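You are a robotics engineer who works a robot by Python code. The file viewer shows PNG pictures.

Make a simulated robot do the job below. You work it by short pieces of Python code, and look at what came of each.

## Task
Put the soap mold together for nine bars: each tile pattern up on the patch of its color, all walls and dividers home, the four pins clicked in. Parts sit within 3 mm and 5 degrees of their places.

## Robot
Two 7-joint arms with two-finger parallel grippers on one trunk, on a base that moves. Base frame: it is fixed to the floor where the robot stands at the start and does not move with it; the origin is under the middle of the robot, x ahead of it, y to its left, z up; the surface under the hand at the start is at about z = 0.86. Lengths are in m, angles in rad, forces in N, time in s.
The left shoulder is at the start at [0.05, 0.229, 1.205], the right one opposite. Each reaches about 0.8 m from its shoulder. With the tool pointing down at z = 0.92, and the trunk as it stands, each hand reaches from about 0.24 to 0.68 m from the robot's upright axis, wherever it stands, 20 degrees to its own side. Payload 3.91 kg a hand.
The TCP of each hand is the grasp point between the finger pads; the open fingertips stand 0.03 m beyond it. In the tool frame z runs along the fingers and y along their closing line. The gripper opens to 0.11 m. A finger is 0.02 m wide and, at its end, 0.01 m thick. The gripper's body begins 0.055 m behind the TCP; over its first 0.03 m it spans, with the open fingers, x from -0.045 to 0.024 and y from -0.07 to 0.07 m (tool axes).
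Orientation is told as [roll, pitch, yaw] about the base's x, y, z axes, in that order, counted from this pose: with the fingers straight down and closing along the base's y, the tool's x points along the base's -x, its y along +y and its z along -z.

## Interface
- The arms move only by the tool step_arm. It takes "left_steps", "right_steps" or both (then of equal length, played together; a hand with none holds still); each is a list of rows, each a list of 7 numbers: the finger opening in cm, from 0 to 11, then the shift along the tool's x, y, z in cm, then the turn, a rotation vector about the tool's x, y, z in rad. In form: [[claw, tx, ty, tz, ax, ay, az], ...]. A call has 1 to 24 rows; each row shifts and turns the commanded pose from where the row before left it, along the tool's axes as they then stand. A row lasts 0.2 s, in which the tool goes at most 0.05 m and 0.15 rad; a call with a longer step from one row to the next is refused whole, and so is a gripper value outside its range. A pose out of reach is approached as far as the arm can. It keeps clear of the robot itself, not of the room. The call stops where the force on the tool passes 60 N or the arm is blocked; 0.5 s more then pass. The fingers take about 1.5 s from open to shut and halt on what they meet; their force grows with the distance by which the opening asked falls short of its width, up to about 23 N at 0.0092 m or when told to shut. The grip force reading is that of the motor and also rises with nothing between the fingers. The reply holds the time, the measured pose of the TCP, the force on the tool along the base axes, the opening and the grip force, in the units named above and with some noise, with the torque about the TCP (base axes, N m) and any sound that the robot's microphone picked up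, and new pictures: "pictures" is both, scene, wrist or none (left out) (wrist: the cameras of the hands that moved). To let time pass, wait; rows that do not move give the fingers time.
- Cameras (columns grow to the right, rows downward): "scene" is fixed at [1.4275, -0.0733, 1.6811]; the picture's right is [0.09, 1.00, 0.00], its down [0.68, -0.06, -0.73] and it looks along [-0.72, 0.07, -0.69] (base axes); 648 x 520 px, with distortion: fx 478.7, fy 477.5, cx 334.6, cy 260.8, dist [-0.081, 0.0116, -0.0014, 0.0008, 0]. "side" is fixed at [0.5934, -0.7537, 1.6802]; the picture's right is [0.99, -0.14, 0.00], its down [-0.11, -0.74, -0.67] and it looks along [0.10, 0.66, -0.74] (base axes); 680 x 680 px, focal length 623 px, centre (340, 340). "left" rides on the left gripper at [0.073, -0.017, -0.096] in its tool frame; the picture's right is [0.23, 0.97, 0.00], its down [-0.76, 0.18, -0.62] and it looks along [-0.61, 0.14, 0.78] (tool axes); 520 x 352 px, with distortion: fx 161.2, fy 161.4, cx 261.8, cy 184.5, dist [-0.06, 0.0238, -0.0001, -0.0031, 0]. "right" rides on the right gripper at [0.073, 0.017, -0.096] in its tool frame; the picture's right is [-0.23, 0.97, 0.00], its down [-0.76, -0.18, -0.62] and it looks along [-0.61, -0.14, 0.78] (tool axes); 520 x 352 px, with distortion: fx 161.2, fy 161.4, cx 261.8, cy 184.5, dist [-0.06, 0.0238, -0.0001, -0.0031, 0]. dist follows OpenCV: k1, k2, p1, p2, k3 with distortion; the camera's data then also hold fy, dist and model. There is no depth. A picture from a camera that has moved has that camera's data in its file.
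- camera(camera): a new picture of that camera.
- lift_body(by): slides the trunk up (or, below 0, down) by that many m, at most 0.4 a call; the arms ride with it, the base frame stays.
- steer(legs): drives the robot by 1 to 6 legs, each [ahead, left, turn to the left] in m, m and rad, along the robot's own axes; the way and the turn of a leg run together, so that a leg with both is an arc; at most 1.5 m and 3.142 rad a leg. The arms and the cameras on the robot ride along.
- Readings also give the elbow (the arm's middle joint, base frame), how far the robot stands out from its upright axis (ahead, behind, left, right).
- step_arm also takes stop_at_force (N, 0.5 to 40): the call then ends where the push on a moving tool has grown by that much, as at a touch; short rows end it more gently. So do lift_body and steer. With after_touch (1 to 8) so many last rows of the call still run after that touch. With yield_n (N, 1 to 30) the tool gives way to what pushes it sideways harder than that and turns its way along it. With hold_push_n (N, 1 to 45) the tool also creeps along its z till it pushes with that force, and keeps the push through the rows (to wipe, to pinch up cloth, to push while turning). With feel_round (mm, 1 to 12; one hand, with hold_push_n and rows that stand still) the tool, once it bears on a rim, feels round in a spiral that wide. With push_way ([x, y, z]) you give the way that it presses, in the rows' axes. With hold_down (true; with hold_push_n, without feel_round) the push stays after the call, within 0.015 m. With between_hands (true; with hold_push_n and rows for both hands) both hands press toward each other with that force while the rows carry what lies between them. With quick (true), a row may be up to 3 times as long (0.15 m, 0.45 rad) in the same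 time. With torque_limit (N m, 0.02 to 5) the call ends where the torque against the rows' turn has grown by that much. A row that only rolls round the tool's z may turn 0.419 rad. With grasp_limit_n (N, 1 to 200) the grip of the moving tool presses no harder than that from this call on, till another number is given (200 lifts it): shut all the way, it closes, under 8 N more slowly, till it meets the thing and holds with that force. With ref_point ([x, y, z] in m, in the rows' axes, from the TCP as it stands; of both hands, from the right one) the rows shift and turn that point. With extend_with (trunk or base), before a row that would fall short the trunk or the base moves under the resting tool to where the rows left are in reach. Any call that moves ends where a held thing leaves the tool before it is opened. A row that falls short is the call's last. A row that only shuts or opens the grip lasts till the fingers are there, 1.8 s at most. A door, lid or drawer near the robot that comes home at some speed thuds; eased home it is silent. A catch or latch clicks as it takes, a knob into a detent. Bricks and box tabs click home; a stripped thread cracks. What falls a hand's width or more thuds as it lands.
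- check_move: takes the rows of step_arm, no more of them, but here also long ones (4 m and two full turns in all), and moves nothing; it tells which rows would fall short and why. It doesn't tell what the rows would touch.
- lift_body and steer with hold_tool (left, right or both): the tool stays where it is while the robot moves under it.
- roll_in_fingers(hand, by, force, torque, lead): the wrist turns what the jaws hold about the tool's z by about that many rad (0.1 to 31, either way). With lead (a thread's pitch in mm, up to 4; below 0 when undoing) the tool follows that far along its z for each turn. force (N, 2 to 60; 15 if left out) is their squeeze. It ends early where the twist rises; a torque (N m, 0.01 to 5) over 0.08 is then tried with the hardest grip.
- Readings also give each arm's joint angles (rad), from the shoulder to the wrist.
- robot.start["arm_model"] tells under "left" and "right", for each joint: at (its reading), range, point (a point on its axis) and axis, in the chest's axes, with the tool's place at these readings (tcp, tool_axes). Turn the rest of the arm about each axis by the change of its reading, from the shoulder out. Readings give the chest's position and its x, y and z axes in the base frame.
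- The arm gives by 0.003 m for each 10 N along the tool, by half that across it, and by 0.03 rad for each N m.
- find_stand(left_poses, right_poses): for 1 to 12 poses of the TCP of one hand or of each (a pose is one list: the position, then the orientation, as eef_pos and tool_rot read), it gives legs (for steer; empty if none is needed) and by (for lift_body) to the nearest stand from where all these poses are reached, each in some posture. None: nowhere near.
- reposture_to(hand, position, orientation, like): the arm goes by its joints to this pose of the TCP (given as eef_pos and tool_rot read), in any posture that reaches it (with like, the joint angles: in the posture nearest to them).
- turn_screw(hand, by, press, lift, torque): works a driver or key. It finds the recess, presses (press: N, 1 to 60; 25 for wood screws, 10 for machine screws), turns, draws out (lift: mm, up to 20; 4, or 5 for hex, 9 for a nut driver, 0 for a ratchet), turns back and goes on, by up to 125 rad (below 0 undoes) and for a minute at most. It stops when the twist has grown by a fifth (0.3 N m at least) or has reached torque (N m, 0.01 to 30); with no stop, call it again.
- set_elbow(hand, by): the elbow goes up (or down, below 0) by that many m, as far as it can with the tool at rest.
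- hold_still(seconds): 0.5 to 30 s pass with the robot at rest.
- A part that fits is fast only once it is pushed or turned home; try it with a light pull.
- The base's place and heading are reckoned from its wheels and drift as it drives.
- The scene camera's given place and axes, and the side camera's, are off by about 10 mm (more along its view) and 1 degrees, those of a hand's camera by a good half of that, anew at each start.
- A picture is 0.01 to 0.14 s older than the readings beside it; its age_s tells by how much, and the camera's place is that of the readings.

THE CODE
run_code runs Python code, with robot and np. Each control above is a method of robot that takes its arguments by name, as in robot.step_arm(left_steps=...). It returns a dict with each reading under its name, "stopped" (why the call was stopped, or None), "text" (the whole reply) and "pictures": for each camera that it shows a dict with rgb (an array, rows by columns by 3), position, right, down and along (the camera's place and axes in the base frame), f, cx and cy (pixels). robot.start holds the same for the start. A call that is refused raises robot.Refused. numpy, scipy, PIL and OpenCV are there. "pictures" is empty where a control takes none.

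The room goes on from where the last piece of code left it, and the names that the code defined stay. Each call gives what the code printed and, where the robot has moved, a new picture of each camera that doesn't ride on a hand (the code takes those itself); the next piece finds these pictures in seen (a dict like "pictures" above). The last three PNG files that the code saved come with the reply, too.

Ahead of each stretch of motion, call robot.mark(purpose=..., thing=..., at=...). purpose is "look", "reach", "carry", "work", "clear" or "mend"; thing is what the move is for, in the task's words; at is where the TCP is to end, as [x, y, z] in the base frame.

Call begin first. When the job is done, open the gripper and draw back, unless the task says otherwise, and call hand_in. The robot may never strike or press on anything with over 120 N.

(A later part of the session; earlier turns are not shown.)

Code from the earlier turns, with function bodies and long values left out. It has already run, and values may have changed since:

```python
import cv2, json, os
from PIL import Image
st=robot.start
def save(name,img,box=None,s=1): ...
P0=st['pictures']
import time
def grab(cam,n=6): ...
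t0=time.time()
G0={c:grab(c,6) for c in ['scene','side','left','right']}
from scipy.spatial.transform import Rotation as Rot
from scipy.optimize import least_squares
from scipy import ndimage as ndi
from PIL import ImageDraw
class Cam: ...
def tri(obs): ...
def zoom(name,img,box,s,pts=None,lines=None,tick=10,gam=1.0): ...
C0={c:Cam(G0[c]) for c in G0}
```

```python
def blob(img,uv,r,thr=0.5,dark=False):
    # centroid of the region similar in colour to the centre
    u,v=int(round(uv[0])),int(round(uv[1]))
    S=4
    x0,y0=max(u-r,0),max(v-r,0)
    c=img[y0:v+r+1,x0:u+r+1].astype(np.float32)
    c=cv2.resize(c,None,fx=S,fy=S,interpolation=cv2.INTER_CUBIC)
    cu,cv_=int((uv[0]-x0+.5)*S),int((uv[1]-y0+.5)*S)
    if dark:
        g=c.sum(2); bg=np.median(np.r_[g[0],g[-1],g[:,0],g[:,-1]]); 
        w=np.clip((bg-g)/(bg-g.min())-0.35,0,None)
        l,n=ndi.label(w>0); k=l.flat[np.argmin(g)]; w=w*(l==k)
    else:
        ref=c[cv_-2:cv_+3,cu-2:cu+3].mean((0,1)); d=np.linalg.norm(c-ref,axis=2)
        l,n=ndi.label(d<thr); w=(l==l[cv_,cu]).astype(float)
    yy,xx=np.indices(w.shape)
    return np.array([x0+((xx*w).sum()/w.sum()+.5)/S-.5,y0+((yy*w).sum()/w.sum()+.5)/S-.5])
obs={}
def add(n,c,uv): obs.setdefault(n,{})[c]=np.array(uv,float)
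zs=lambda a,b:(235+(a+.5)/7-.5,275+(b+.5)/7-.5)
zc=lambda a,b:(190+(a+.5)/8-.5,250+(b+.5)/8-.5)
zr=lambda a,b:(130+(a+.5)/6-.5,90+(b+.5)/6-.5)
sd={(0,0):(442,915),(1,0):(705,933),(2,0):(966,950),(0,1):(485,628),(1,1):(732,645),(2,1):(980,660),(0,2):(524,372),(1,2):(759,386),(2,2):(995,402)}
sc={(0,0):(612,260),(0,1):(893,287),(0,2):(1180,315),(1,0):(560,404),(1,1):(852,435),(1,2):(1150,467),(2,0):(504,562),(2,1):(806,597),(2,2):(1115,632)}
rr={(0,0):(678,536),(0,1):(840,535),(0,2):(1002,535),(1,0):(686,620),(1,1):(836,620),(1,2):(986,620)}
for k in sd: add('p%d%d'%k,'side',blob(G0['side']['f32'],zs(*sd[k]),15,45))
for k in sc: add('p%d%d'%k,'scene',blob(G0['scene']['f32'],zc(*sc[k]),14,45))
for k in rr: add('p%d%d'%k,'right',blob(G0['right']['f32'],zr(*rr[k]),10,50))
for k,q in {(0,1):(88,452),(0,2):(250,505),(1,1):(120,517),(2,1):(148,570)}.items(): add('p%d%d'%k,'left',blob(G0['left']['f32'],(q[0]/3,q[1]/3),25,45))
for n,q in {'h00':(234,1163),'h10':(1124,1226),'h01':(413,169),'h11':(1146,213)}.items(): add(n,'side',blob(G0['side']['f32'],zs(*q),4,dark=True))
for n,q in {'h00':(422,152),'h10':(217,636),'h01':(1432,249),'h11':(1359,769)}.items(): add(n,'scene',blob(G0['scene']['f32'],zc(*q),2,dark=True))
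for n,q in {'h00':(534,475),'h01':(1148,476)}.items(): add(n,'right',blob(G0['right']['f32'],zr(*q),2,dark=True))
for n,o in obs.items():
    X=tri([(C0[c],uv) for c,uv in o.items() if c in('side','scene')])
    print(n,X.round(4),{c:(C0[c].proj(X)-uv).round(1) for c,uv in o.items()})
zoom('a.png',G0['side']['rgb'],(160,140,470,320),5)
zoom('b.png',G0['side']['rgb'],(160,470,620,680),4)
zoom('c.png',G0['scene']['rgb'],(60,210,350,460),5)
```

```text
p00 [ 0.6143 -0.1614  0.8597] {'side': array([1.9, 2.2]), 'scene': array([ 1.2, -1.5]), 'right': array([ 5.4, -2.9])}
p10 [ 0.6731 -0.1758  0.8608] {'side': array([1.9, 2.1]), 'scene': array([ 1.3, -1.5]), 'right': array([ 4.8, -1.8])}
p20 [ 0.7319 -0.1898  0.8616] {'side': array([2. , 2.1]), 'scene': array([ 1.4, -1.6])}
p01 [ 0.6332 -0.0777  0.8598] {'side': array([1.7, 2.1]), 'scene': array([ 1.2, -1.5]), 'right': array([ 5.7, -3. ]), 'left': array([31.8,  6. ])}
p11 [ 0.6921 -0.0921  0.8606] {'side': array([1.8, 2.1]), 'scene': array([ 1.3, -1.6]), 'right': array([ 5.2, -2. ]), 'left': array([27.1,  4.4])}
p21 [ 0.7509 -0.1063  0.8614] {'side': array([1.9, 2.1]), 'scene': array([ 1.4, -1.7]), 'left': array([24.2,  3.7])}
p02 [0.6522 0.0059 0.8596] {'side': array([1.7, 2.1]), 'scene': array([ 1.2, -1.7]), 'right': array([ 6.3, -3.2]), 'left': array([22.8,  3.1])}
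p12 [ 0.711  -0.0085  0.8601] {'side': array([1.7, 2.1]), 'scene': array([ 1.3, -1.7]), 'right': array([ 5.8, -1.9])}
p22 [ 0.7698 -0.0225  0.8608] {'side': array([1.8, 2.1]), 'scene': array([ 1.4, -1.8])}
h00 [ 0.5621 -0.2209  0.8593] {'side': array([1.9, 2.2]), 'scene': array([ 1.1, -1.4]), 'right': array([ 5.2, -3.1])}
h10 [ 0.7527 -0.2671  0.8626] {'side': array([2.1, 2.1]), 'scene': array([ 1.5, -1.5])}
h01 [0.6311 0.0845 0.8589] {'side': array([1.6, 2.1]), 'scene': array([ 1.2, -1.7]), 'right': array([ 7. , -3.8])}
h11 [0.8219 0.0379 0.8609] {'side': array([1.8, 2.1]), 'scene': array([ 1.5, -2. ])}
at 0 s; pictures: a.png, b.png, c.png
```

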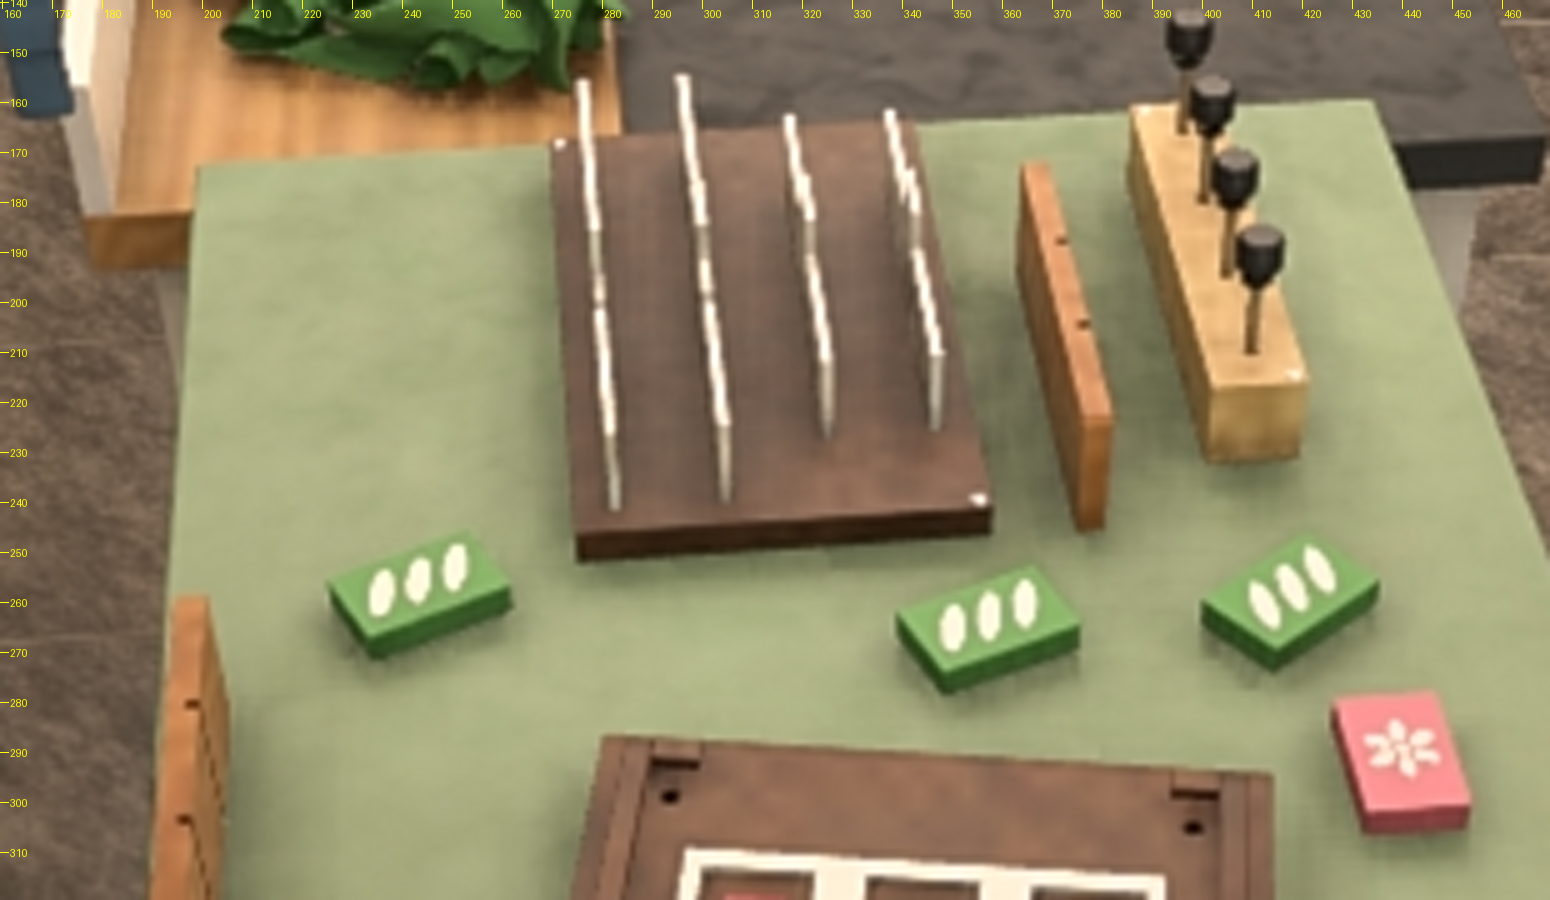

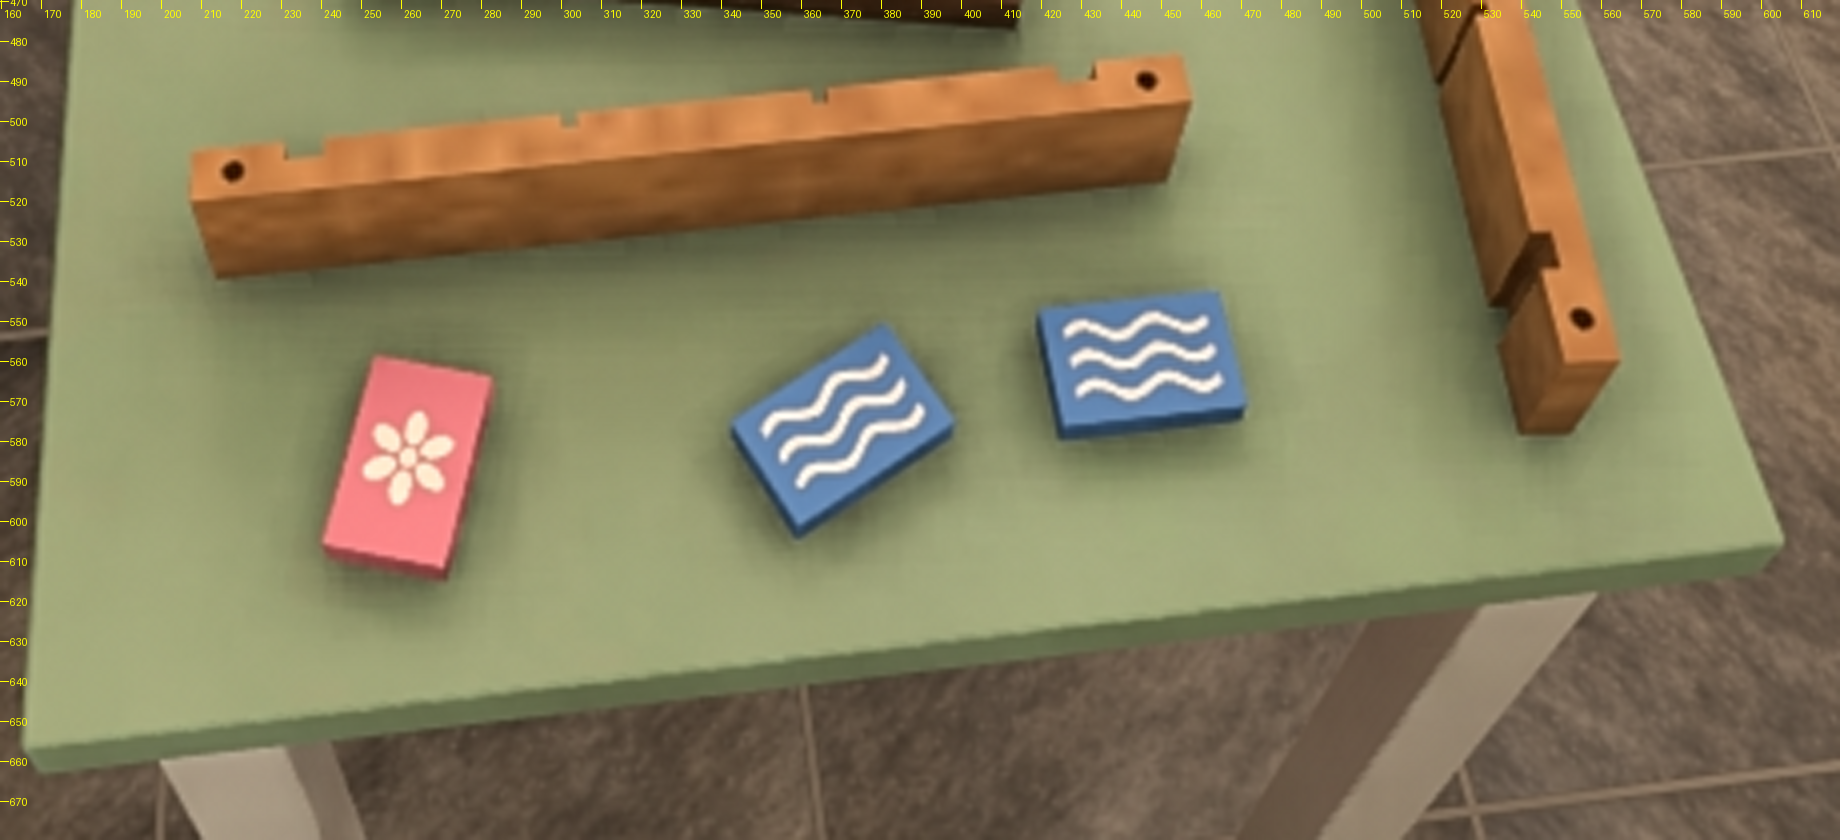

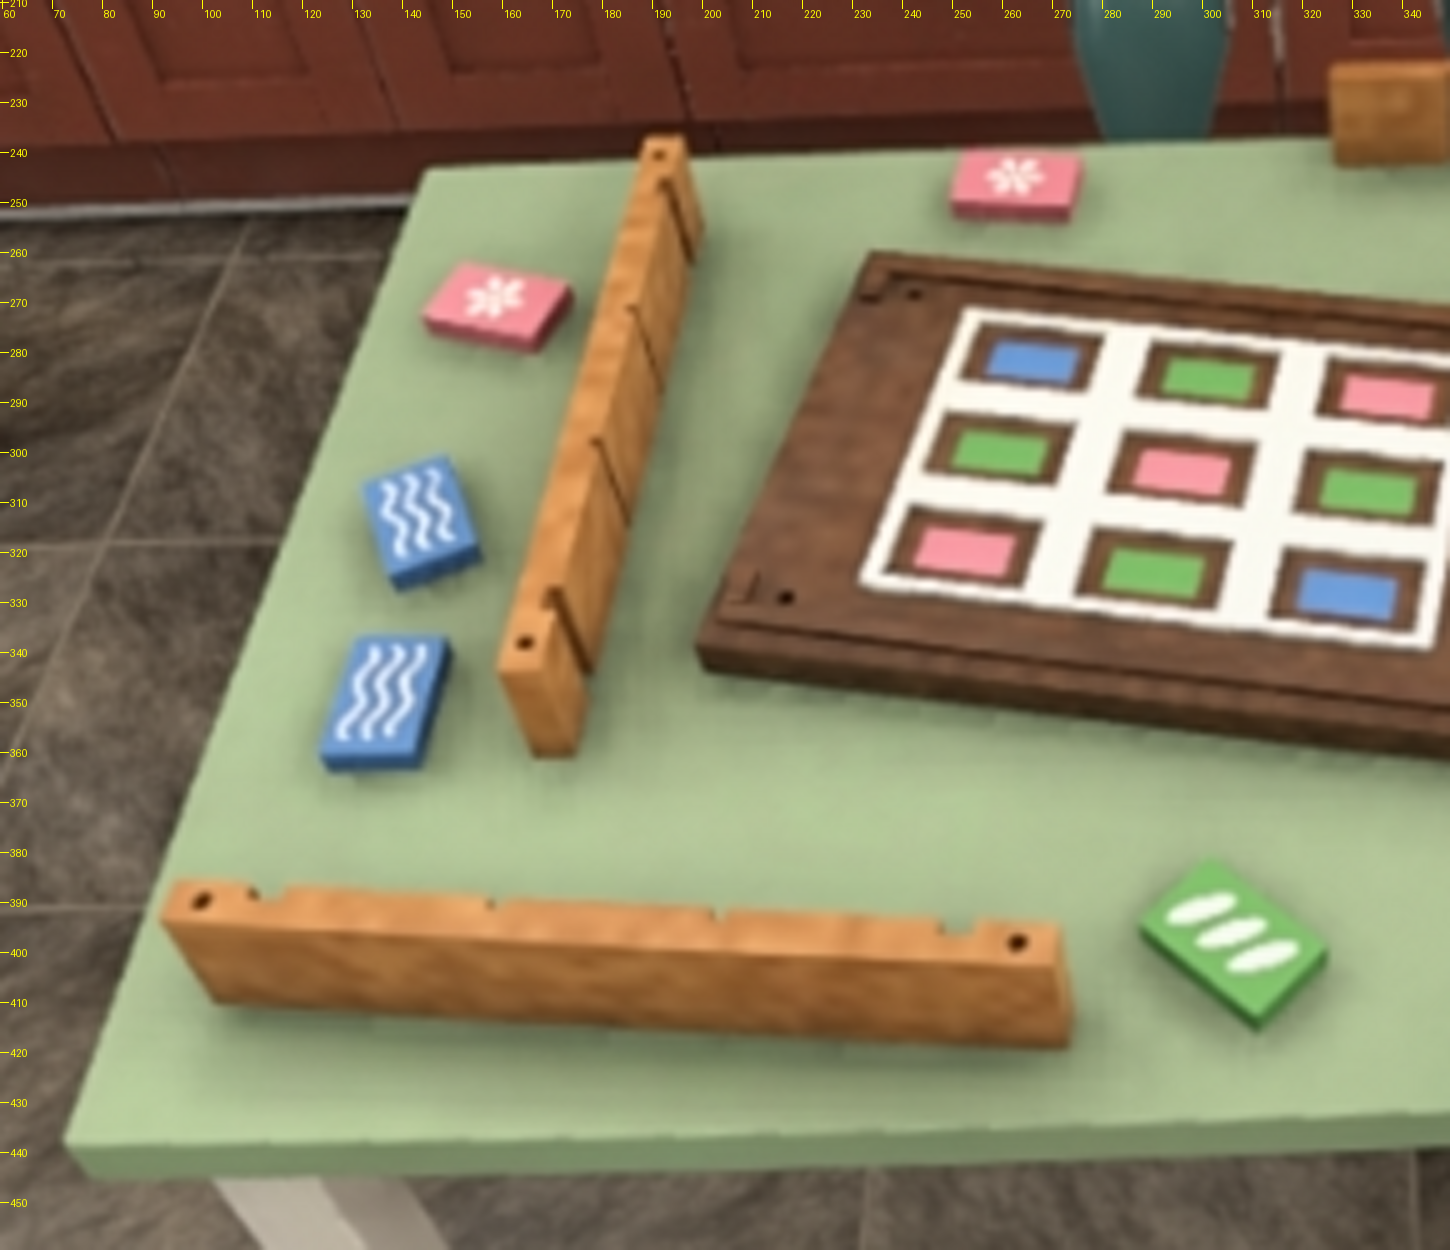

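```python
print(G0['right']['r'])
zoom('a.png',G0['scene']['rgb'],(250,80,530,280),6)
zoom('b.png',G0['side']['rgb'],(80,90,260,380),5)
zoom('c.png',G0['left']['rgb'],(0,30,380,240),4)
```

```text
{'stopped': None, 'text': 'taken', 'taken': ''}
at 0 s; pictures: a.png, b.png, c.png
```

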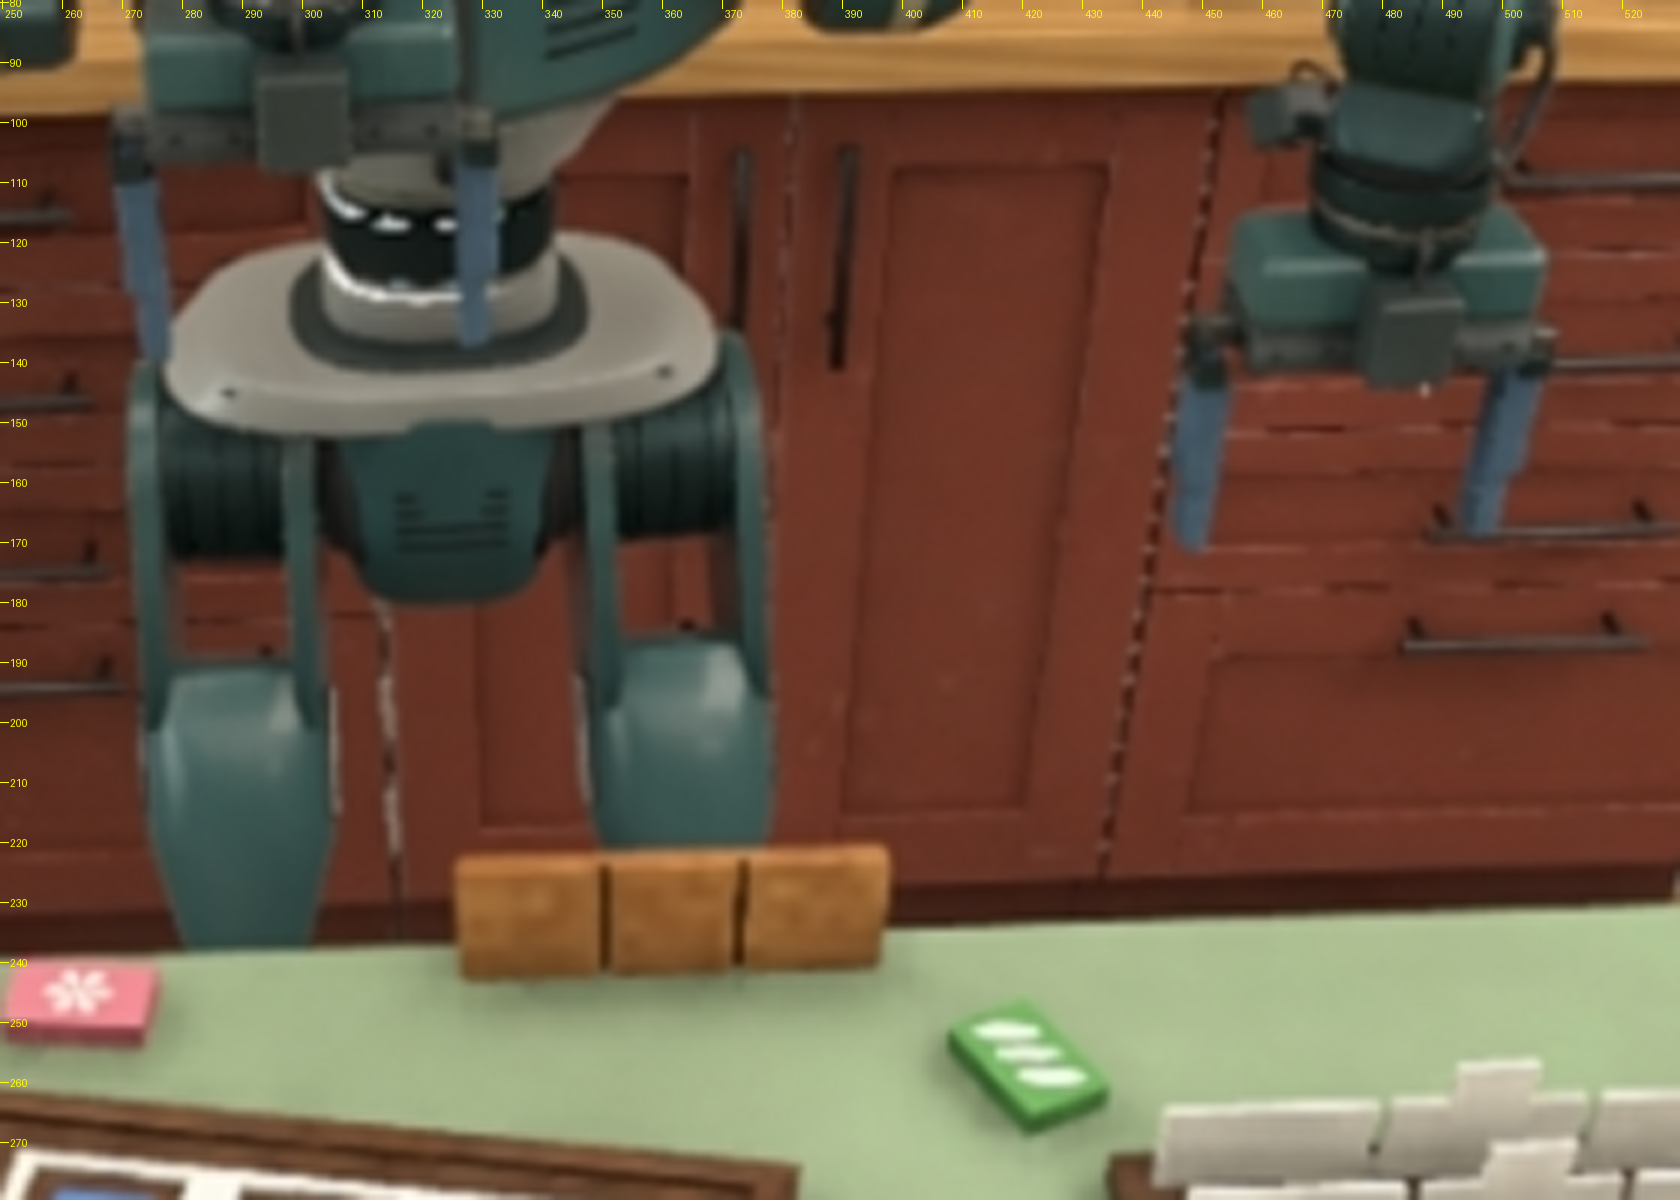

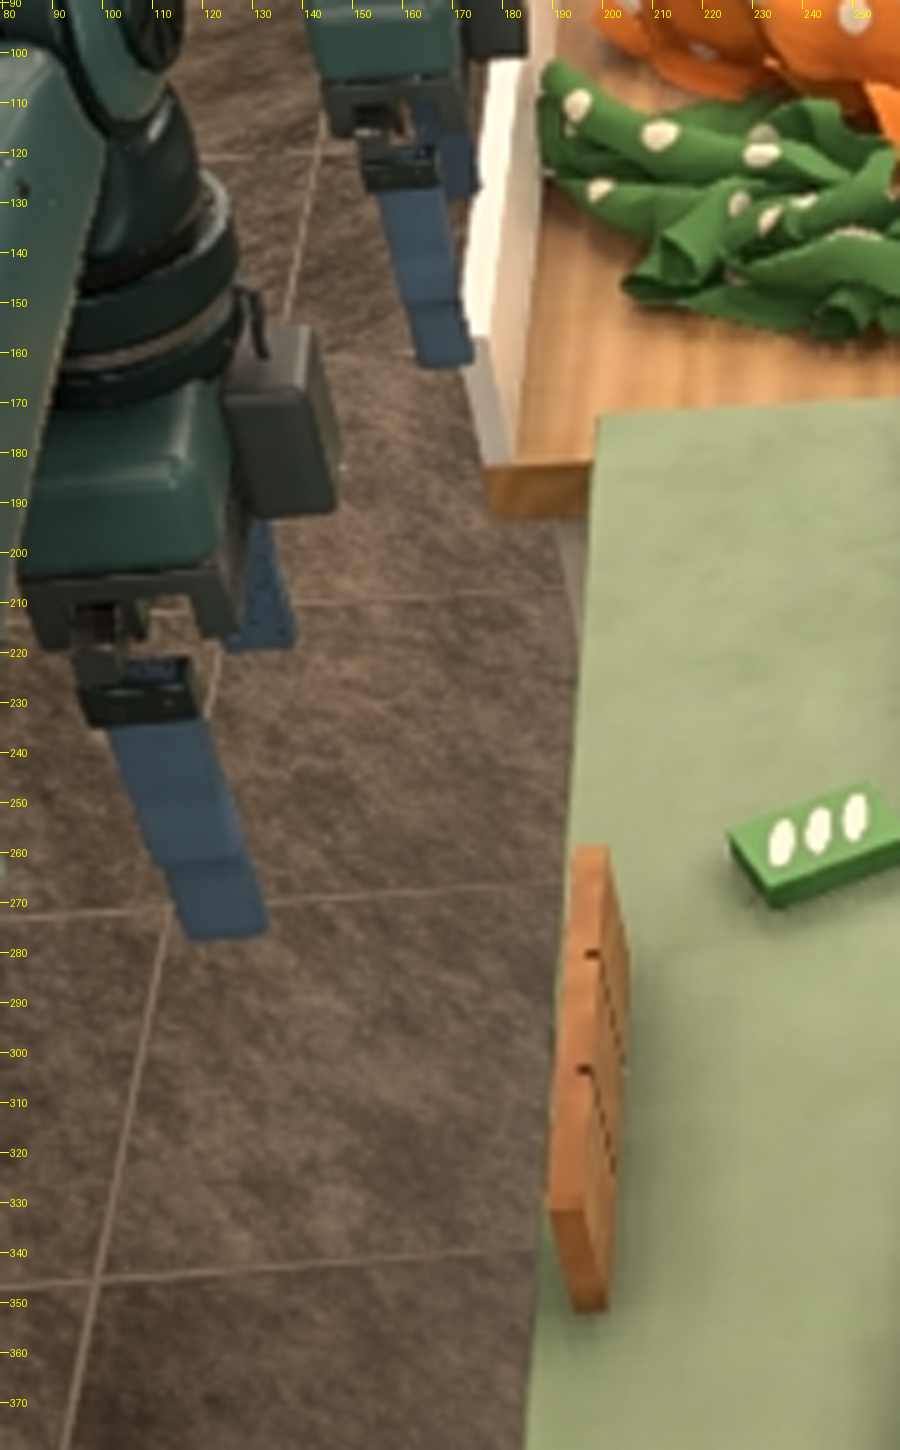

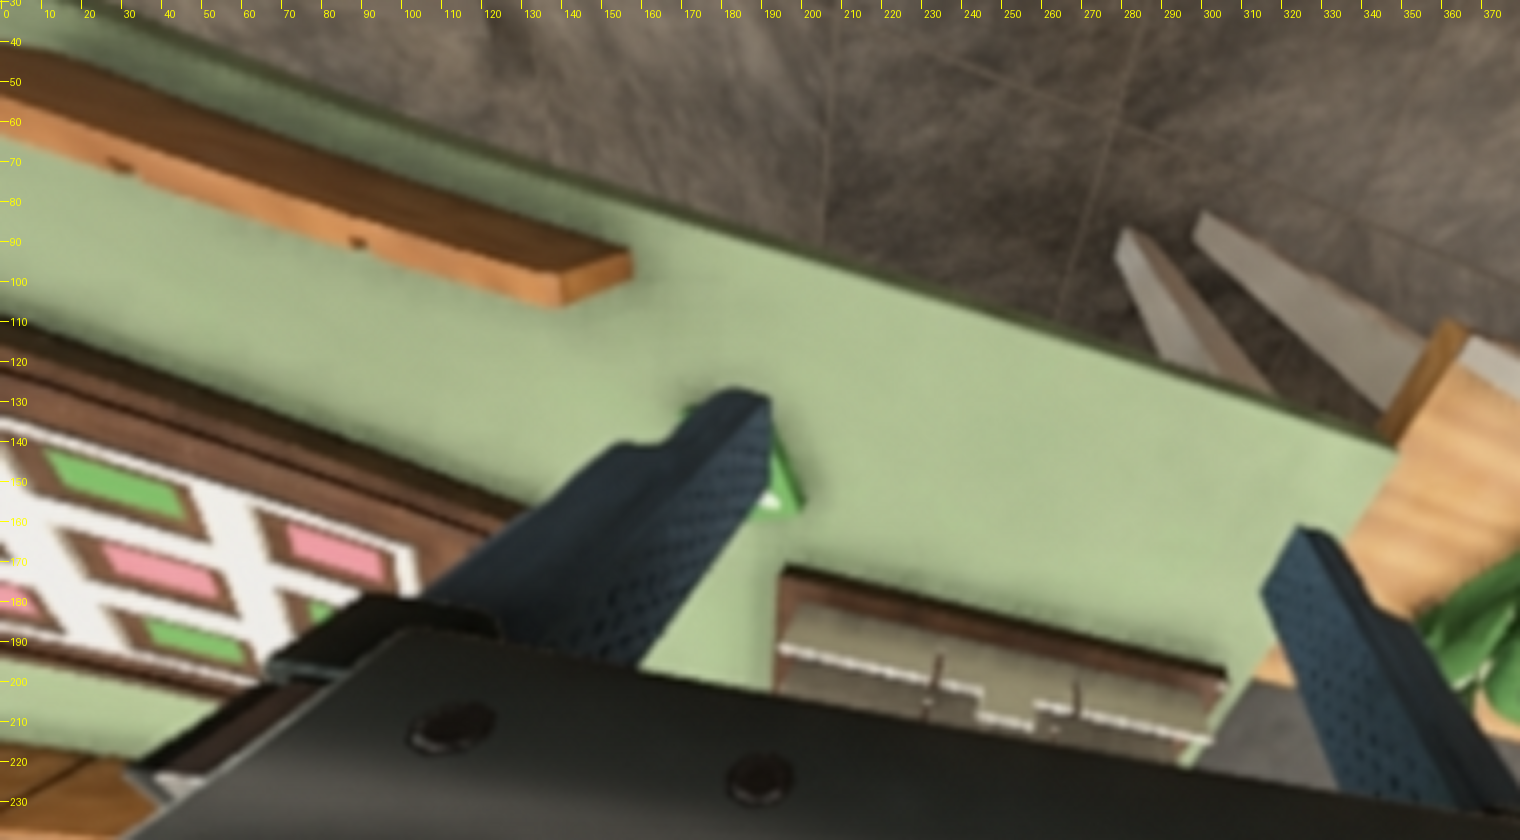

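```python
zoom('a.png',G0['scene']['rgb'],(350,220,648,440),6)
zoom('b.png',G0['side']['rgb'],(400,260,560,500),6)
zoom('c.png',G0['right']['rgb'],(330,40,520,240),7)
```

```text
at 0 s; pictures: a.png, b.png, c.png
```

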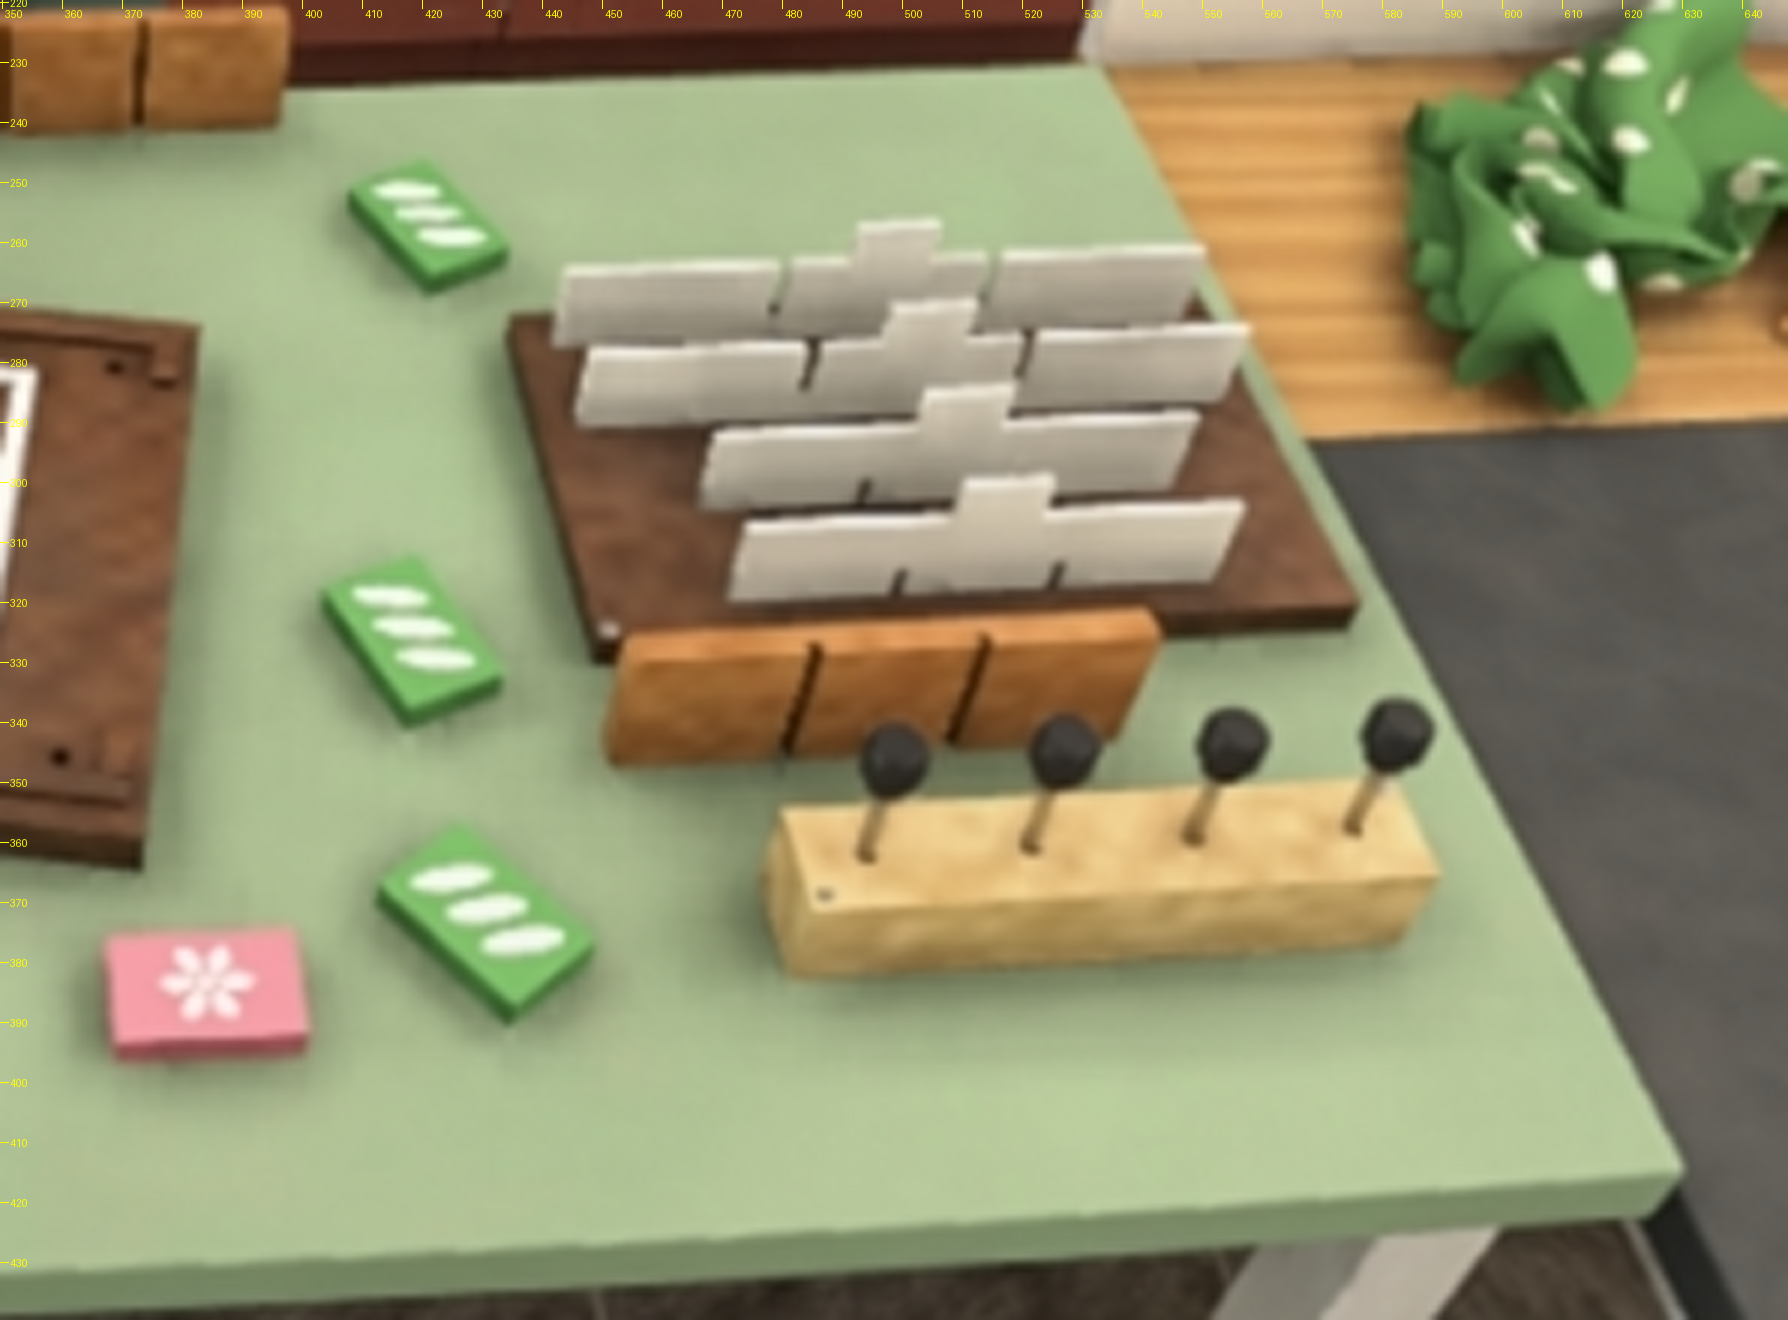

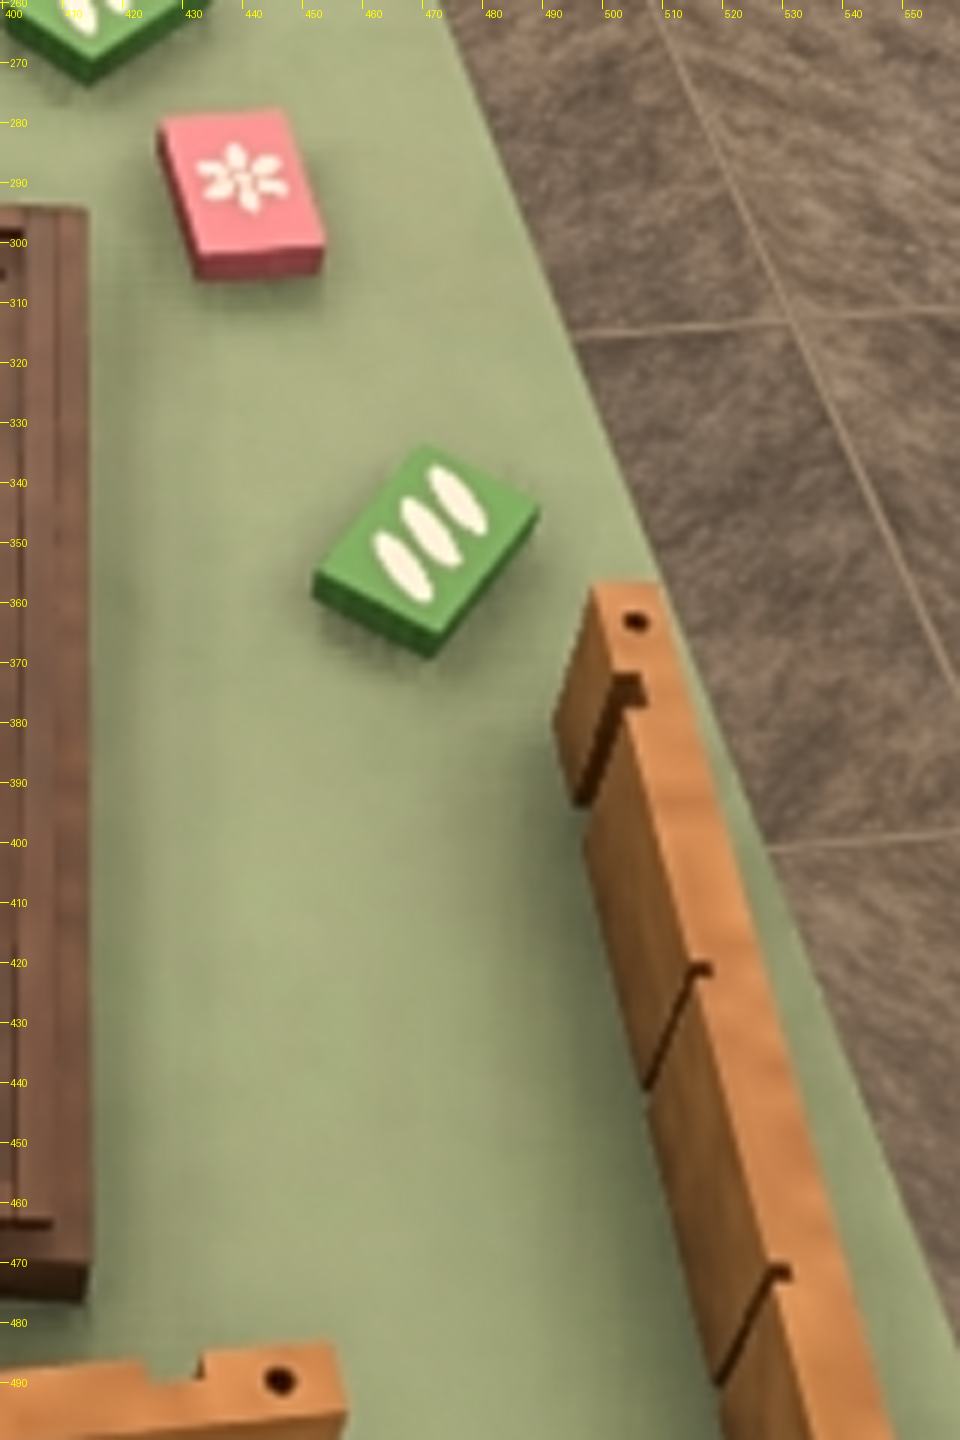

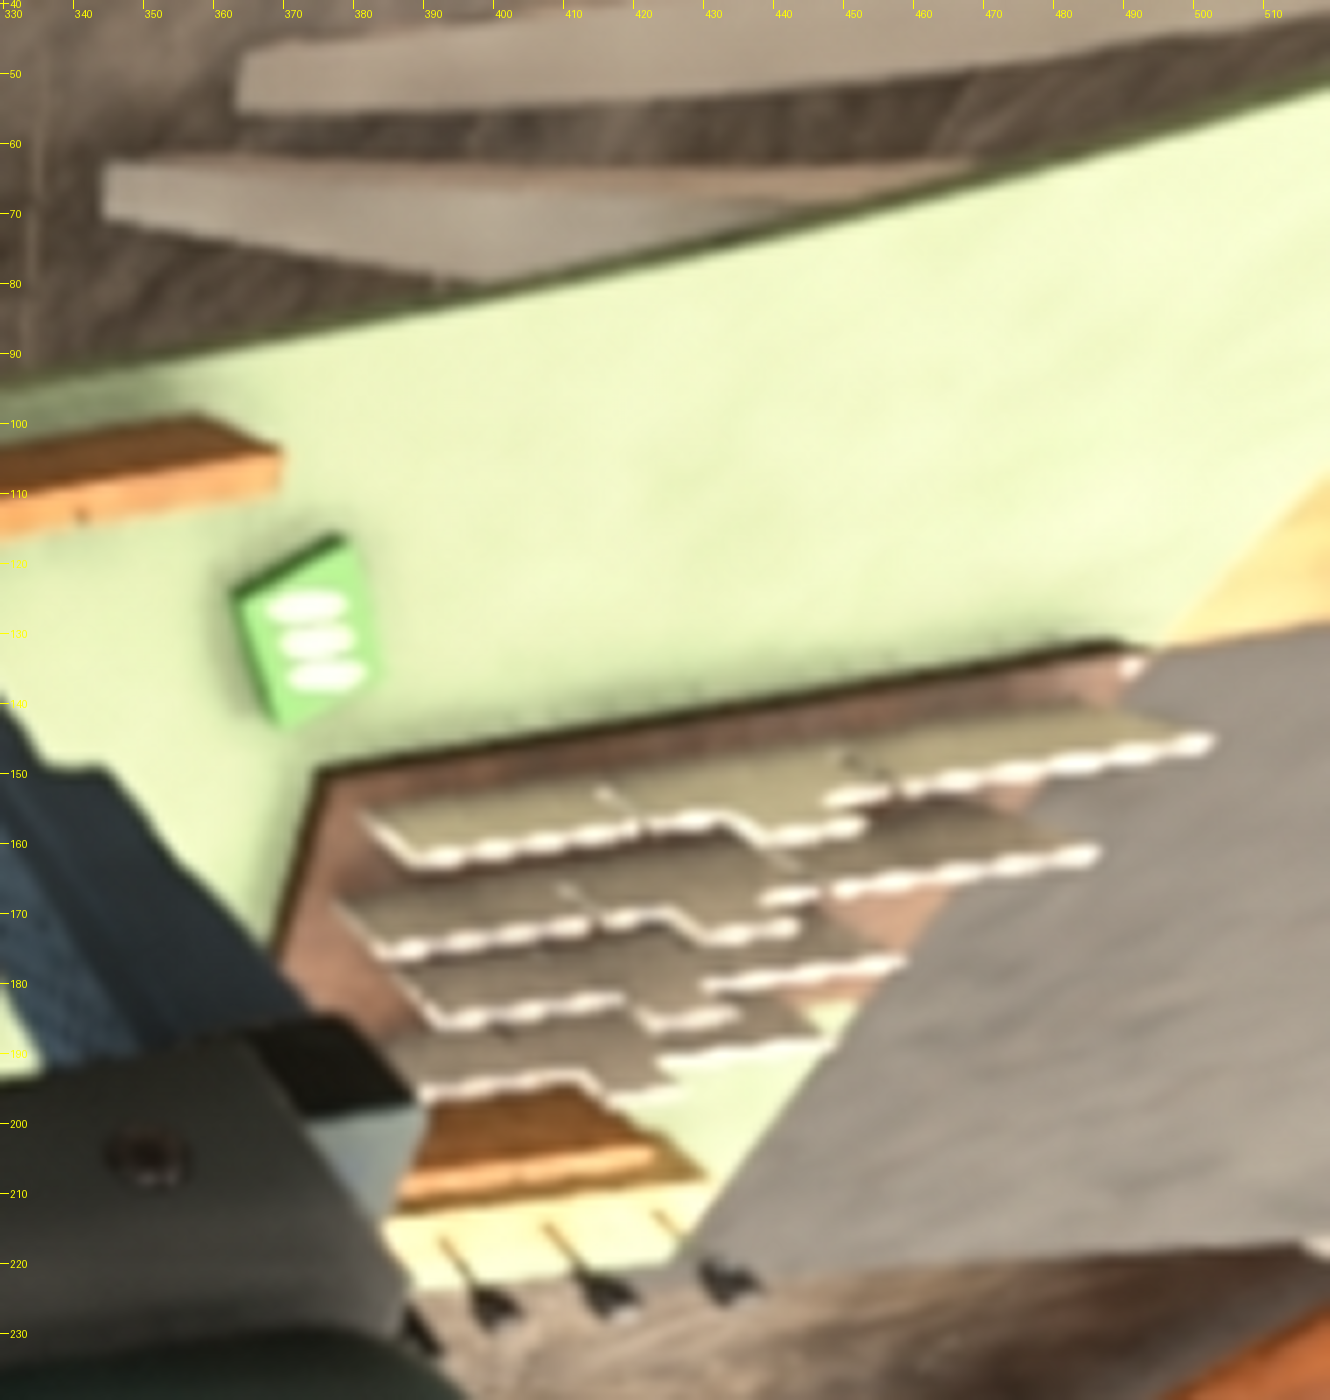

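```python
H={'Tnr':dict(side=(165.1,656.9),scene=(145,243.8),right=(111.7,141)),
'Tfr':dict(side=(605.9,604.6),scene=(72.2,437.6)),
'Tnl':dict(side=(199,173),scene=(532.9,230.6),left=(349.4,142.4)),
'Tfl':dict(side=(434.6,159.4),scene=(630.4,413.9)),
'tPA':dict(side=(205.7,426.3),scene=(262.6,244.8),right=(221.6,135.1)),
'tPB':dict(side=(261.6,583.9),scene=(158.6,269),right=(154.3,173.9)),
'tPC':dict(side=(439.9,289.3),scene=(384.3,383.3)),
'tGA':dict(side=(243.2,255.6),scene=(420.9,255.3),right=(374.9,131.1)),
'tGB':dict(side=(357.4,262.8),scene=(418.4,324.1)),
'tGC':dict(side=(417.8,257),scene=(430.6,371.1)),
'tGD':dict(side=(471.3,348.3),scene=(305.8,396)),
'tBA':dict(side=(370.4,575.4),scene=(143,312)),
'tBB':dict(side=(445.4,558.9),scene=(135.8,348)),
'w1a':dict(side=(217.9,512.4),scene=(191.2,240.6),right=(161.4,163.8)),
'w1b':dict(side=(446.1,489.6),scene=(164.6,338)),
'w2a':dict(side=(554.9,549.1),scene=(99.8,389.8)),
'w2b':dict(side=(505.6,363.3),scene=(263,398)),
'ws1':dict(side=(196.5,303.4),scene=(350.2,223.6),right=(314.2,117.5),left=(29.9,71)),
'ws2':dict(side=(198,280.3),scene=(373.3,222.8),right=(341.3,113.2),left=(89.1,90.3)),
'rk1':dict(side=(271.4,168.3),right=(491.1,134.7),left=(304.8,201.5)),
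'rk2':dict(side=(355.3,239.3),scene=(451.2,324.5)),
'xb':dict(side=(418.4,214.3),scene=(487.1,368.6)),
'k1':dict(side=(411.6,190.8),scene=(498.7,346.5)),'k2':dict(side=(406.6,175.4),scene=(527.1,344.7)),'k3':dict(side=(401.8,160.8),scene=(555.1,343.6)),'k4':dict(side=(397.3,147),scene=(582.4,342)),
}
for n,o in H.items():
    for c,uv in o.items(): add(n,c,uv)
RD=np.diag([-1.,1,-1])
TL=np.array([0.4364-.0004,0.3384,1.0805]); TR=np.array([0.4105,-0.0704,1.173])
known=[('scene',TR+[.01,.06,-.03],(328.4,137.4),1),('scene',TL+[.01,-.06,-.03],(448.1,171.4),1),('scene',TL+[.01,.06,-.03],(496.4,169.1),1),
('side',TR+[0,-.064,-.03],(125.2,277.6),1),('side',TR+[0,.055,-.03],(131.6,219.6),1),('side',TL+[0,-.064,-.03],(168.6,162.8),1),
('right',TR+[-.01,-.055,-.03],zr(428,433),1.5),('right',TR+[.01,-.055,-.03],zr(476,503),1.5),('right',TR+[-.01,.055,-.03],zr(1117,287),1.5),('right',TR+[.01,.055,-.03],zr(1123,385),1.5),
('left',TL+[-.01,-.055,-.03],(192.1,129.1),1.5),('left',TL+[.01,-.055,-.03],(192,149),1.5),('left',TL+[-.01,.055,-.03],(324.3,161),1.5),('left',TL+[.01,.055,-.03],(314.8,177.8),1.5)]
names=list(obs); cams=['scene','side','left','right']
grp={'T':0,'p':1,'h':1,'t':2,'w':3,'r':4,'k':5}
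X0=np.array([tri([(C0[c],uv) for c,uv in obs[n].items()]) for n in names])
def res(x):
    Cs={c:C0[c].moved(x[6*i:6*i+6]) for i,c in enumerate(cams)}; zg=x[24:30]; X=x[30:].reshape(-1,3); r=[]
    for n,P in zip(names,X):
        for c,uv in obs[n].items(): r+=list((Cs[c].proj(P)-uv)/(0.15 if n[0] in'ph' else 0.4))
        if n[0] in grp: r.append((P[2]-zg[grp[n[0]]])/0.0003)
    for c,P,uv,s in known: r+=list((Cs[c].proj(P)-uv)/s)
    for i,c in enumerate(cams):
        k=1 if i<2 else .55
        r+=list(x[6*i:6*i+3]/(.008*k))+list(x[6*i+3:6*i+6]/(.012*k))
    r.append((zg[0]-.86)/.005)
    return np.array(r)
s=least_squares(res,np.r_[np.zeros(24),.86,.88,.87,.91,.87,.93,X0.ravel()],loss='soft_l1',x_scale=0.01)
x=s.x; C1={c:C0[c].moved(x[6*i:6*i+6]) for i,c in enumerate(cams)}
print(s.cost,x[:24].reshape(4,6).round(4),x[24:30].round(4))
PT=dict(zip(names,x[30:].reshape(-1,3)))
for n,P in PT.items(): print(n,P.round(4),{c:(C1[c].proj(P)-uv).round(1).tolist() for c,uv in obs[n].items()})
for c,P,uv,_ in known: print(c,(C1[c].proj(P)-uv).round(1))
```

```text
36.788459375926514 [[-0.0092  0.0007 -0.0116 -0.0096  0.0173  0.0083]
 [-0.0067 -0.0034 -0.0025  0.0012 -0.0063 -0.0088]
 [ 0.0079  0.0021 -0.0013 -0.0039 -0.0047  0.0235]
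 [-0.0039  0.0045  0.0117 -0.0039 -0.0073 -0.0012]] [0.8583 0.8809 0.8735 0.9189 0.8753 0.9467]
p00 [ 0.6147 -0.176   0.8809] {'side': [0.1, 0.0], 'scene': [-0.0, -0.1], 'right': [0.1, -0.2]}
p10 [ 0.6719 -0.1895  0.8809] {'side': [-0.0, -0.0], 'scene': [-0.0, 0.0], 'right': [0.0, 0.0]}
p20 [ 0.7293 -0.2029  0.8808] {'side': [0.0, -0.0], 'scene': [-0.0, -0.0]}
p01 [ 0.634  -0.0941  0.8811] {'side': [0.0, -0.1], 'scene': [-0.1, 0.0], 'right': [-0.1, -0.1], 'left': [0.0, -0.0]}
p11 [ 0.6912 -0.1076  0.8808] {'side': [0.0, -0.0], 'scene': [0.0, 0.0], 'right': [0.0, 0.0], 'left': [-0.0, -0.1]}
p21 [ 0.7485 -0.1212  0.8808] {'side': [-0.0, 0.0], 'scene': [-0.0, -0.0], 'left': [0.0, 0.2]}
p02 [ 0.6532 -0.0125  0.881 ] {'side': [0.1, 0.0], 'scene': [0.0, 0.0], 'right': [0.1, -0.0], 'left': [-0.0, -0.1]}
p12 [ 0.7104 -0.0262  0.8808] {'side': [-0.0, 0.0], 'scene': [-0.0, -0.0], 'right': [0.1, 0.4]}
p22 [ 0.7678 -0.0395  0.8808] {'side': [0.0, -0.0], 'scene': [-0.0, -0.0]}
h00 [ 0.5633 -0.2343  0.881 ] {'side': [-0.0, 0.0], 'scene': [0.0, 0.1], 'right': [-0.0, 0.0]}
h10 [ 0.749  -0.2784  0.881 ] {'side': [0.0, 0.0], 'scene': [0.0, 0.0]}
h01 [0.6332 0.0636 0.8809] {'side': [-0.0, 0.1], 'scene': [0.1, -0.0], 'right': [0.0, 0.1]}
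h11 [0.8193 0.0195 0.881 ] {'side': [0.0, 0.1], 'scene': [0.1, -0.1]}
Tnr [ 0.416  -0.5081  0.8582] {'side': [0.2, -0.2], 'scene': [-0.2, -0.2], 'right': [-1.0, -0.2]}
Tfr [ 0.9721 -0.5314  0.8584] {'side': [-0.1, 0.2], 'scene': [0.2, 0.4]}
Tnl [0.4603 0.5374 0.8582] {'side': [-0.0, -0.1], 'scene': [-0.5, -0.2], 'left': [0.1, 0.4]}
Tfl [1.0178 0.5144 0.8583] {'side': [-0.5, -0.0], 'scene': [-0.1, 0.5]}
tPA [ 0.4703 -0.1889  0.8735] {'side': [0.0, 0.1], 'scene': [0.1, 0.1], 'right': [0.0, -0.1]}
tPB [ 0.5383 -0.4438  0.8735] {'side': [-0.1, 0.0], 'scene': [0.0, 0.2], 'right': [0.0, 0.0]}
tPC [0.9082 0.0568 0.8735] {'side': [0.1, -0.1], 'scene': [-0.1, -0.1]}
tGA [0.5481 0.2071 0.8735] {'side': [0.1, 0.2], 'scene': [0.2, -0.1], 'right': [-0.1, -0.1]}
tGB [0.7676 0.1535 0.8735] {'side': [0.0, -0.0], 'scene': [-0.0, -0.1]}
tGC [0.889  0.1527 0.8735] {'side': [0.2, 0.1], 'scene': [0.1, -0.2]}
tGD [ 0.9231 -0.0952  0.8735] {'side': [0.0, 0.1], 'scene': [0.1, -0.0]}
tBA [ 0.6786 -0.454   0.8735] {'side': [-0.0, -0.1], 'scene': [-0.3, -0.0]}
tBB [ 0.7806 -0.4476  0.8735] {'side': [-0.0, -0.0], 'scene': [-0.0, 0.0]}
w1a [ 0.4911 -0.3597  0.9189] {'side': [0.0, 0.1], 'scene': [0.2, 0.1], 'right': [0.0, -0.0]}
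w1b [ 0.796  -0.3724  0.9189] {'side': [-0.0, -0.0], 'scene': [-0.0, 0.1]}
w2a [ 0.9099 -0.4738  0.9189] {'side': [0.1, 0.0], 'scene': [0.1, -0.2]}
w2b [ 0.949  -0.1707  0.9189] {'side': [0.0, -0.1], 'scene': [-0.1, -0.1]}
ws1 [0.4633 0.0386 0.9189] {'side': [-0.4, -0.1], 'scene': [0.4, 0.4], 'right': [-0.2, 0.1], 'left': [-0.1, 0.1]}
ws2 [0.4662 0.0972 0.919 ] {'side': [-0.3, 0.0], 'scene': [0.3, 0.5], 'right': [-0.2, -0.1], 'left': [-0.0, 0.1]}
rk1 [0.6284 0.5055 0.8753] {'side': [0.3, -0.0], 'right': [-0.1, -0.1], 'left': [0.2, -0.3]}
rk2 [0.7759 0.2235 0.8752] {'side': [0.3, -0.0], 'scene': [-0.0, -0.5]}
xb [0.912  0.2549 0.8993] {'side': [-0.0, -0.0], 'scene': [-0.0, 0.0]}
k1 [0.8971 0.2718 0.9467] {'side': [-0.1, -0.2], 'scene': [-0.1, 0.1]}
k2 [0.8991 0.327  0.9468] {'side': [-0.2, -0.2], 'scene': [-0.1, 0.3]}
k3 [0.9017 0.3822 0.9467] {'side': [-0.0, -0.1], 'scene': [-0.1, 0.0]}
k4 [0.9038 0.4369 0.9467] {'side': [-0.0, -0.0], 'scene': [-0.0, 0.0]}
scene [ 0.  -0.4]
scene [ 0.7 -0.3]
scene [ 0.1 -0.3]
side [-0.4 -1.1]
side [-0.4 -0. ]
side [0.2 0. ]
right [ 0.6 -1.4]
right [1.1 2.8]
right [-1.  -1.3]
right [-1.4  1.7]
left [ 0.9 -1. ]
left [1.1 1.9]
left [-1.3 -1.2]
left [-1.8 -0.2]
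at 0 s; pictures: none, as the robot has not moved
```

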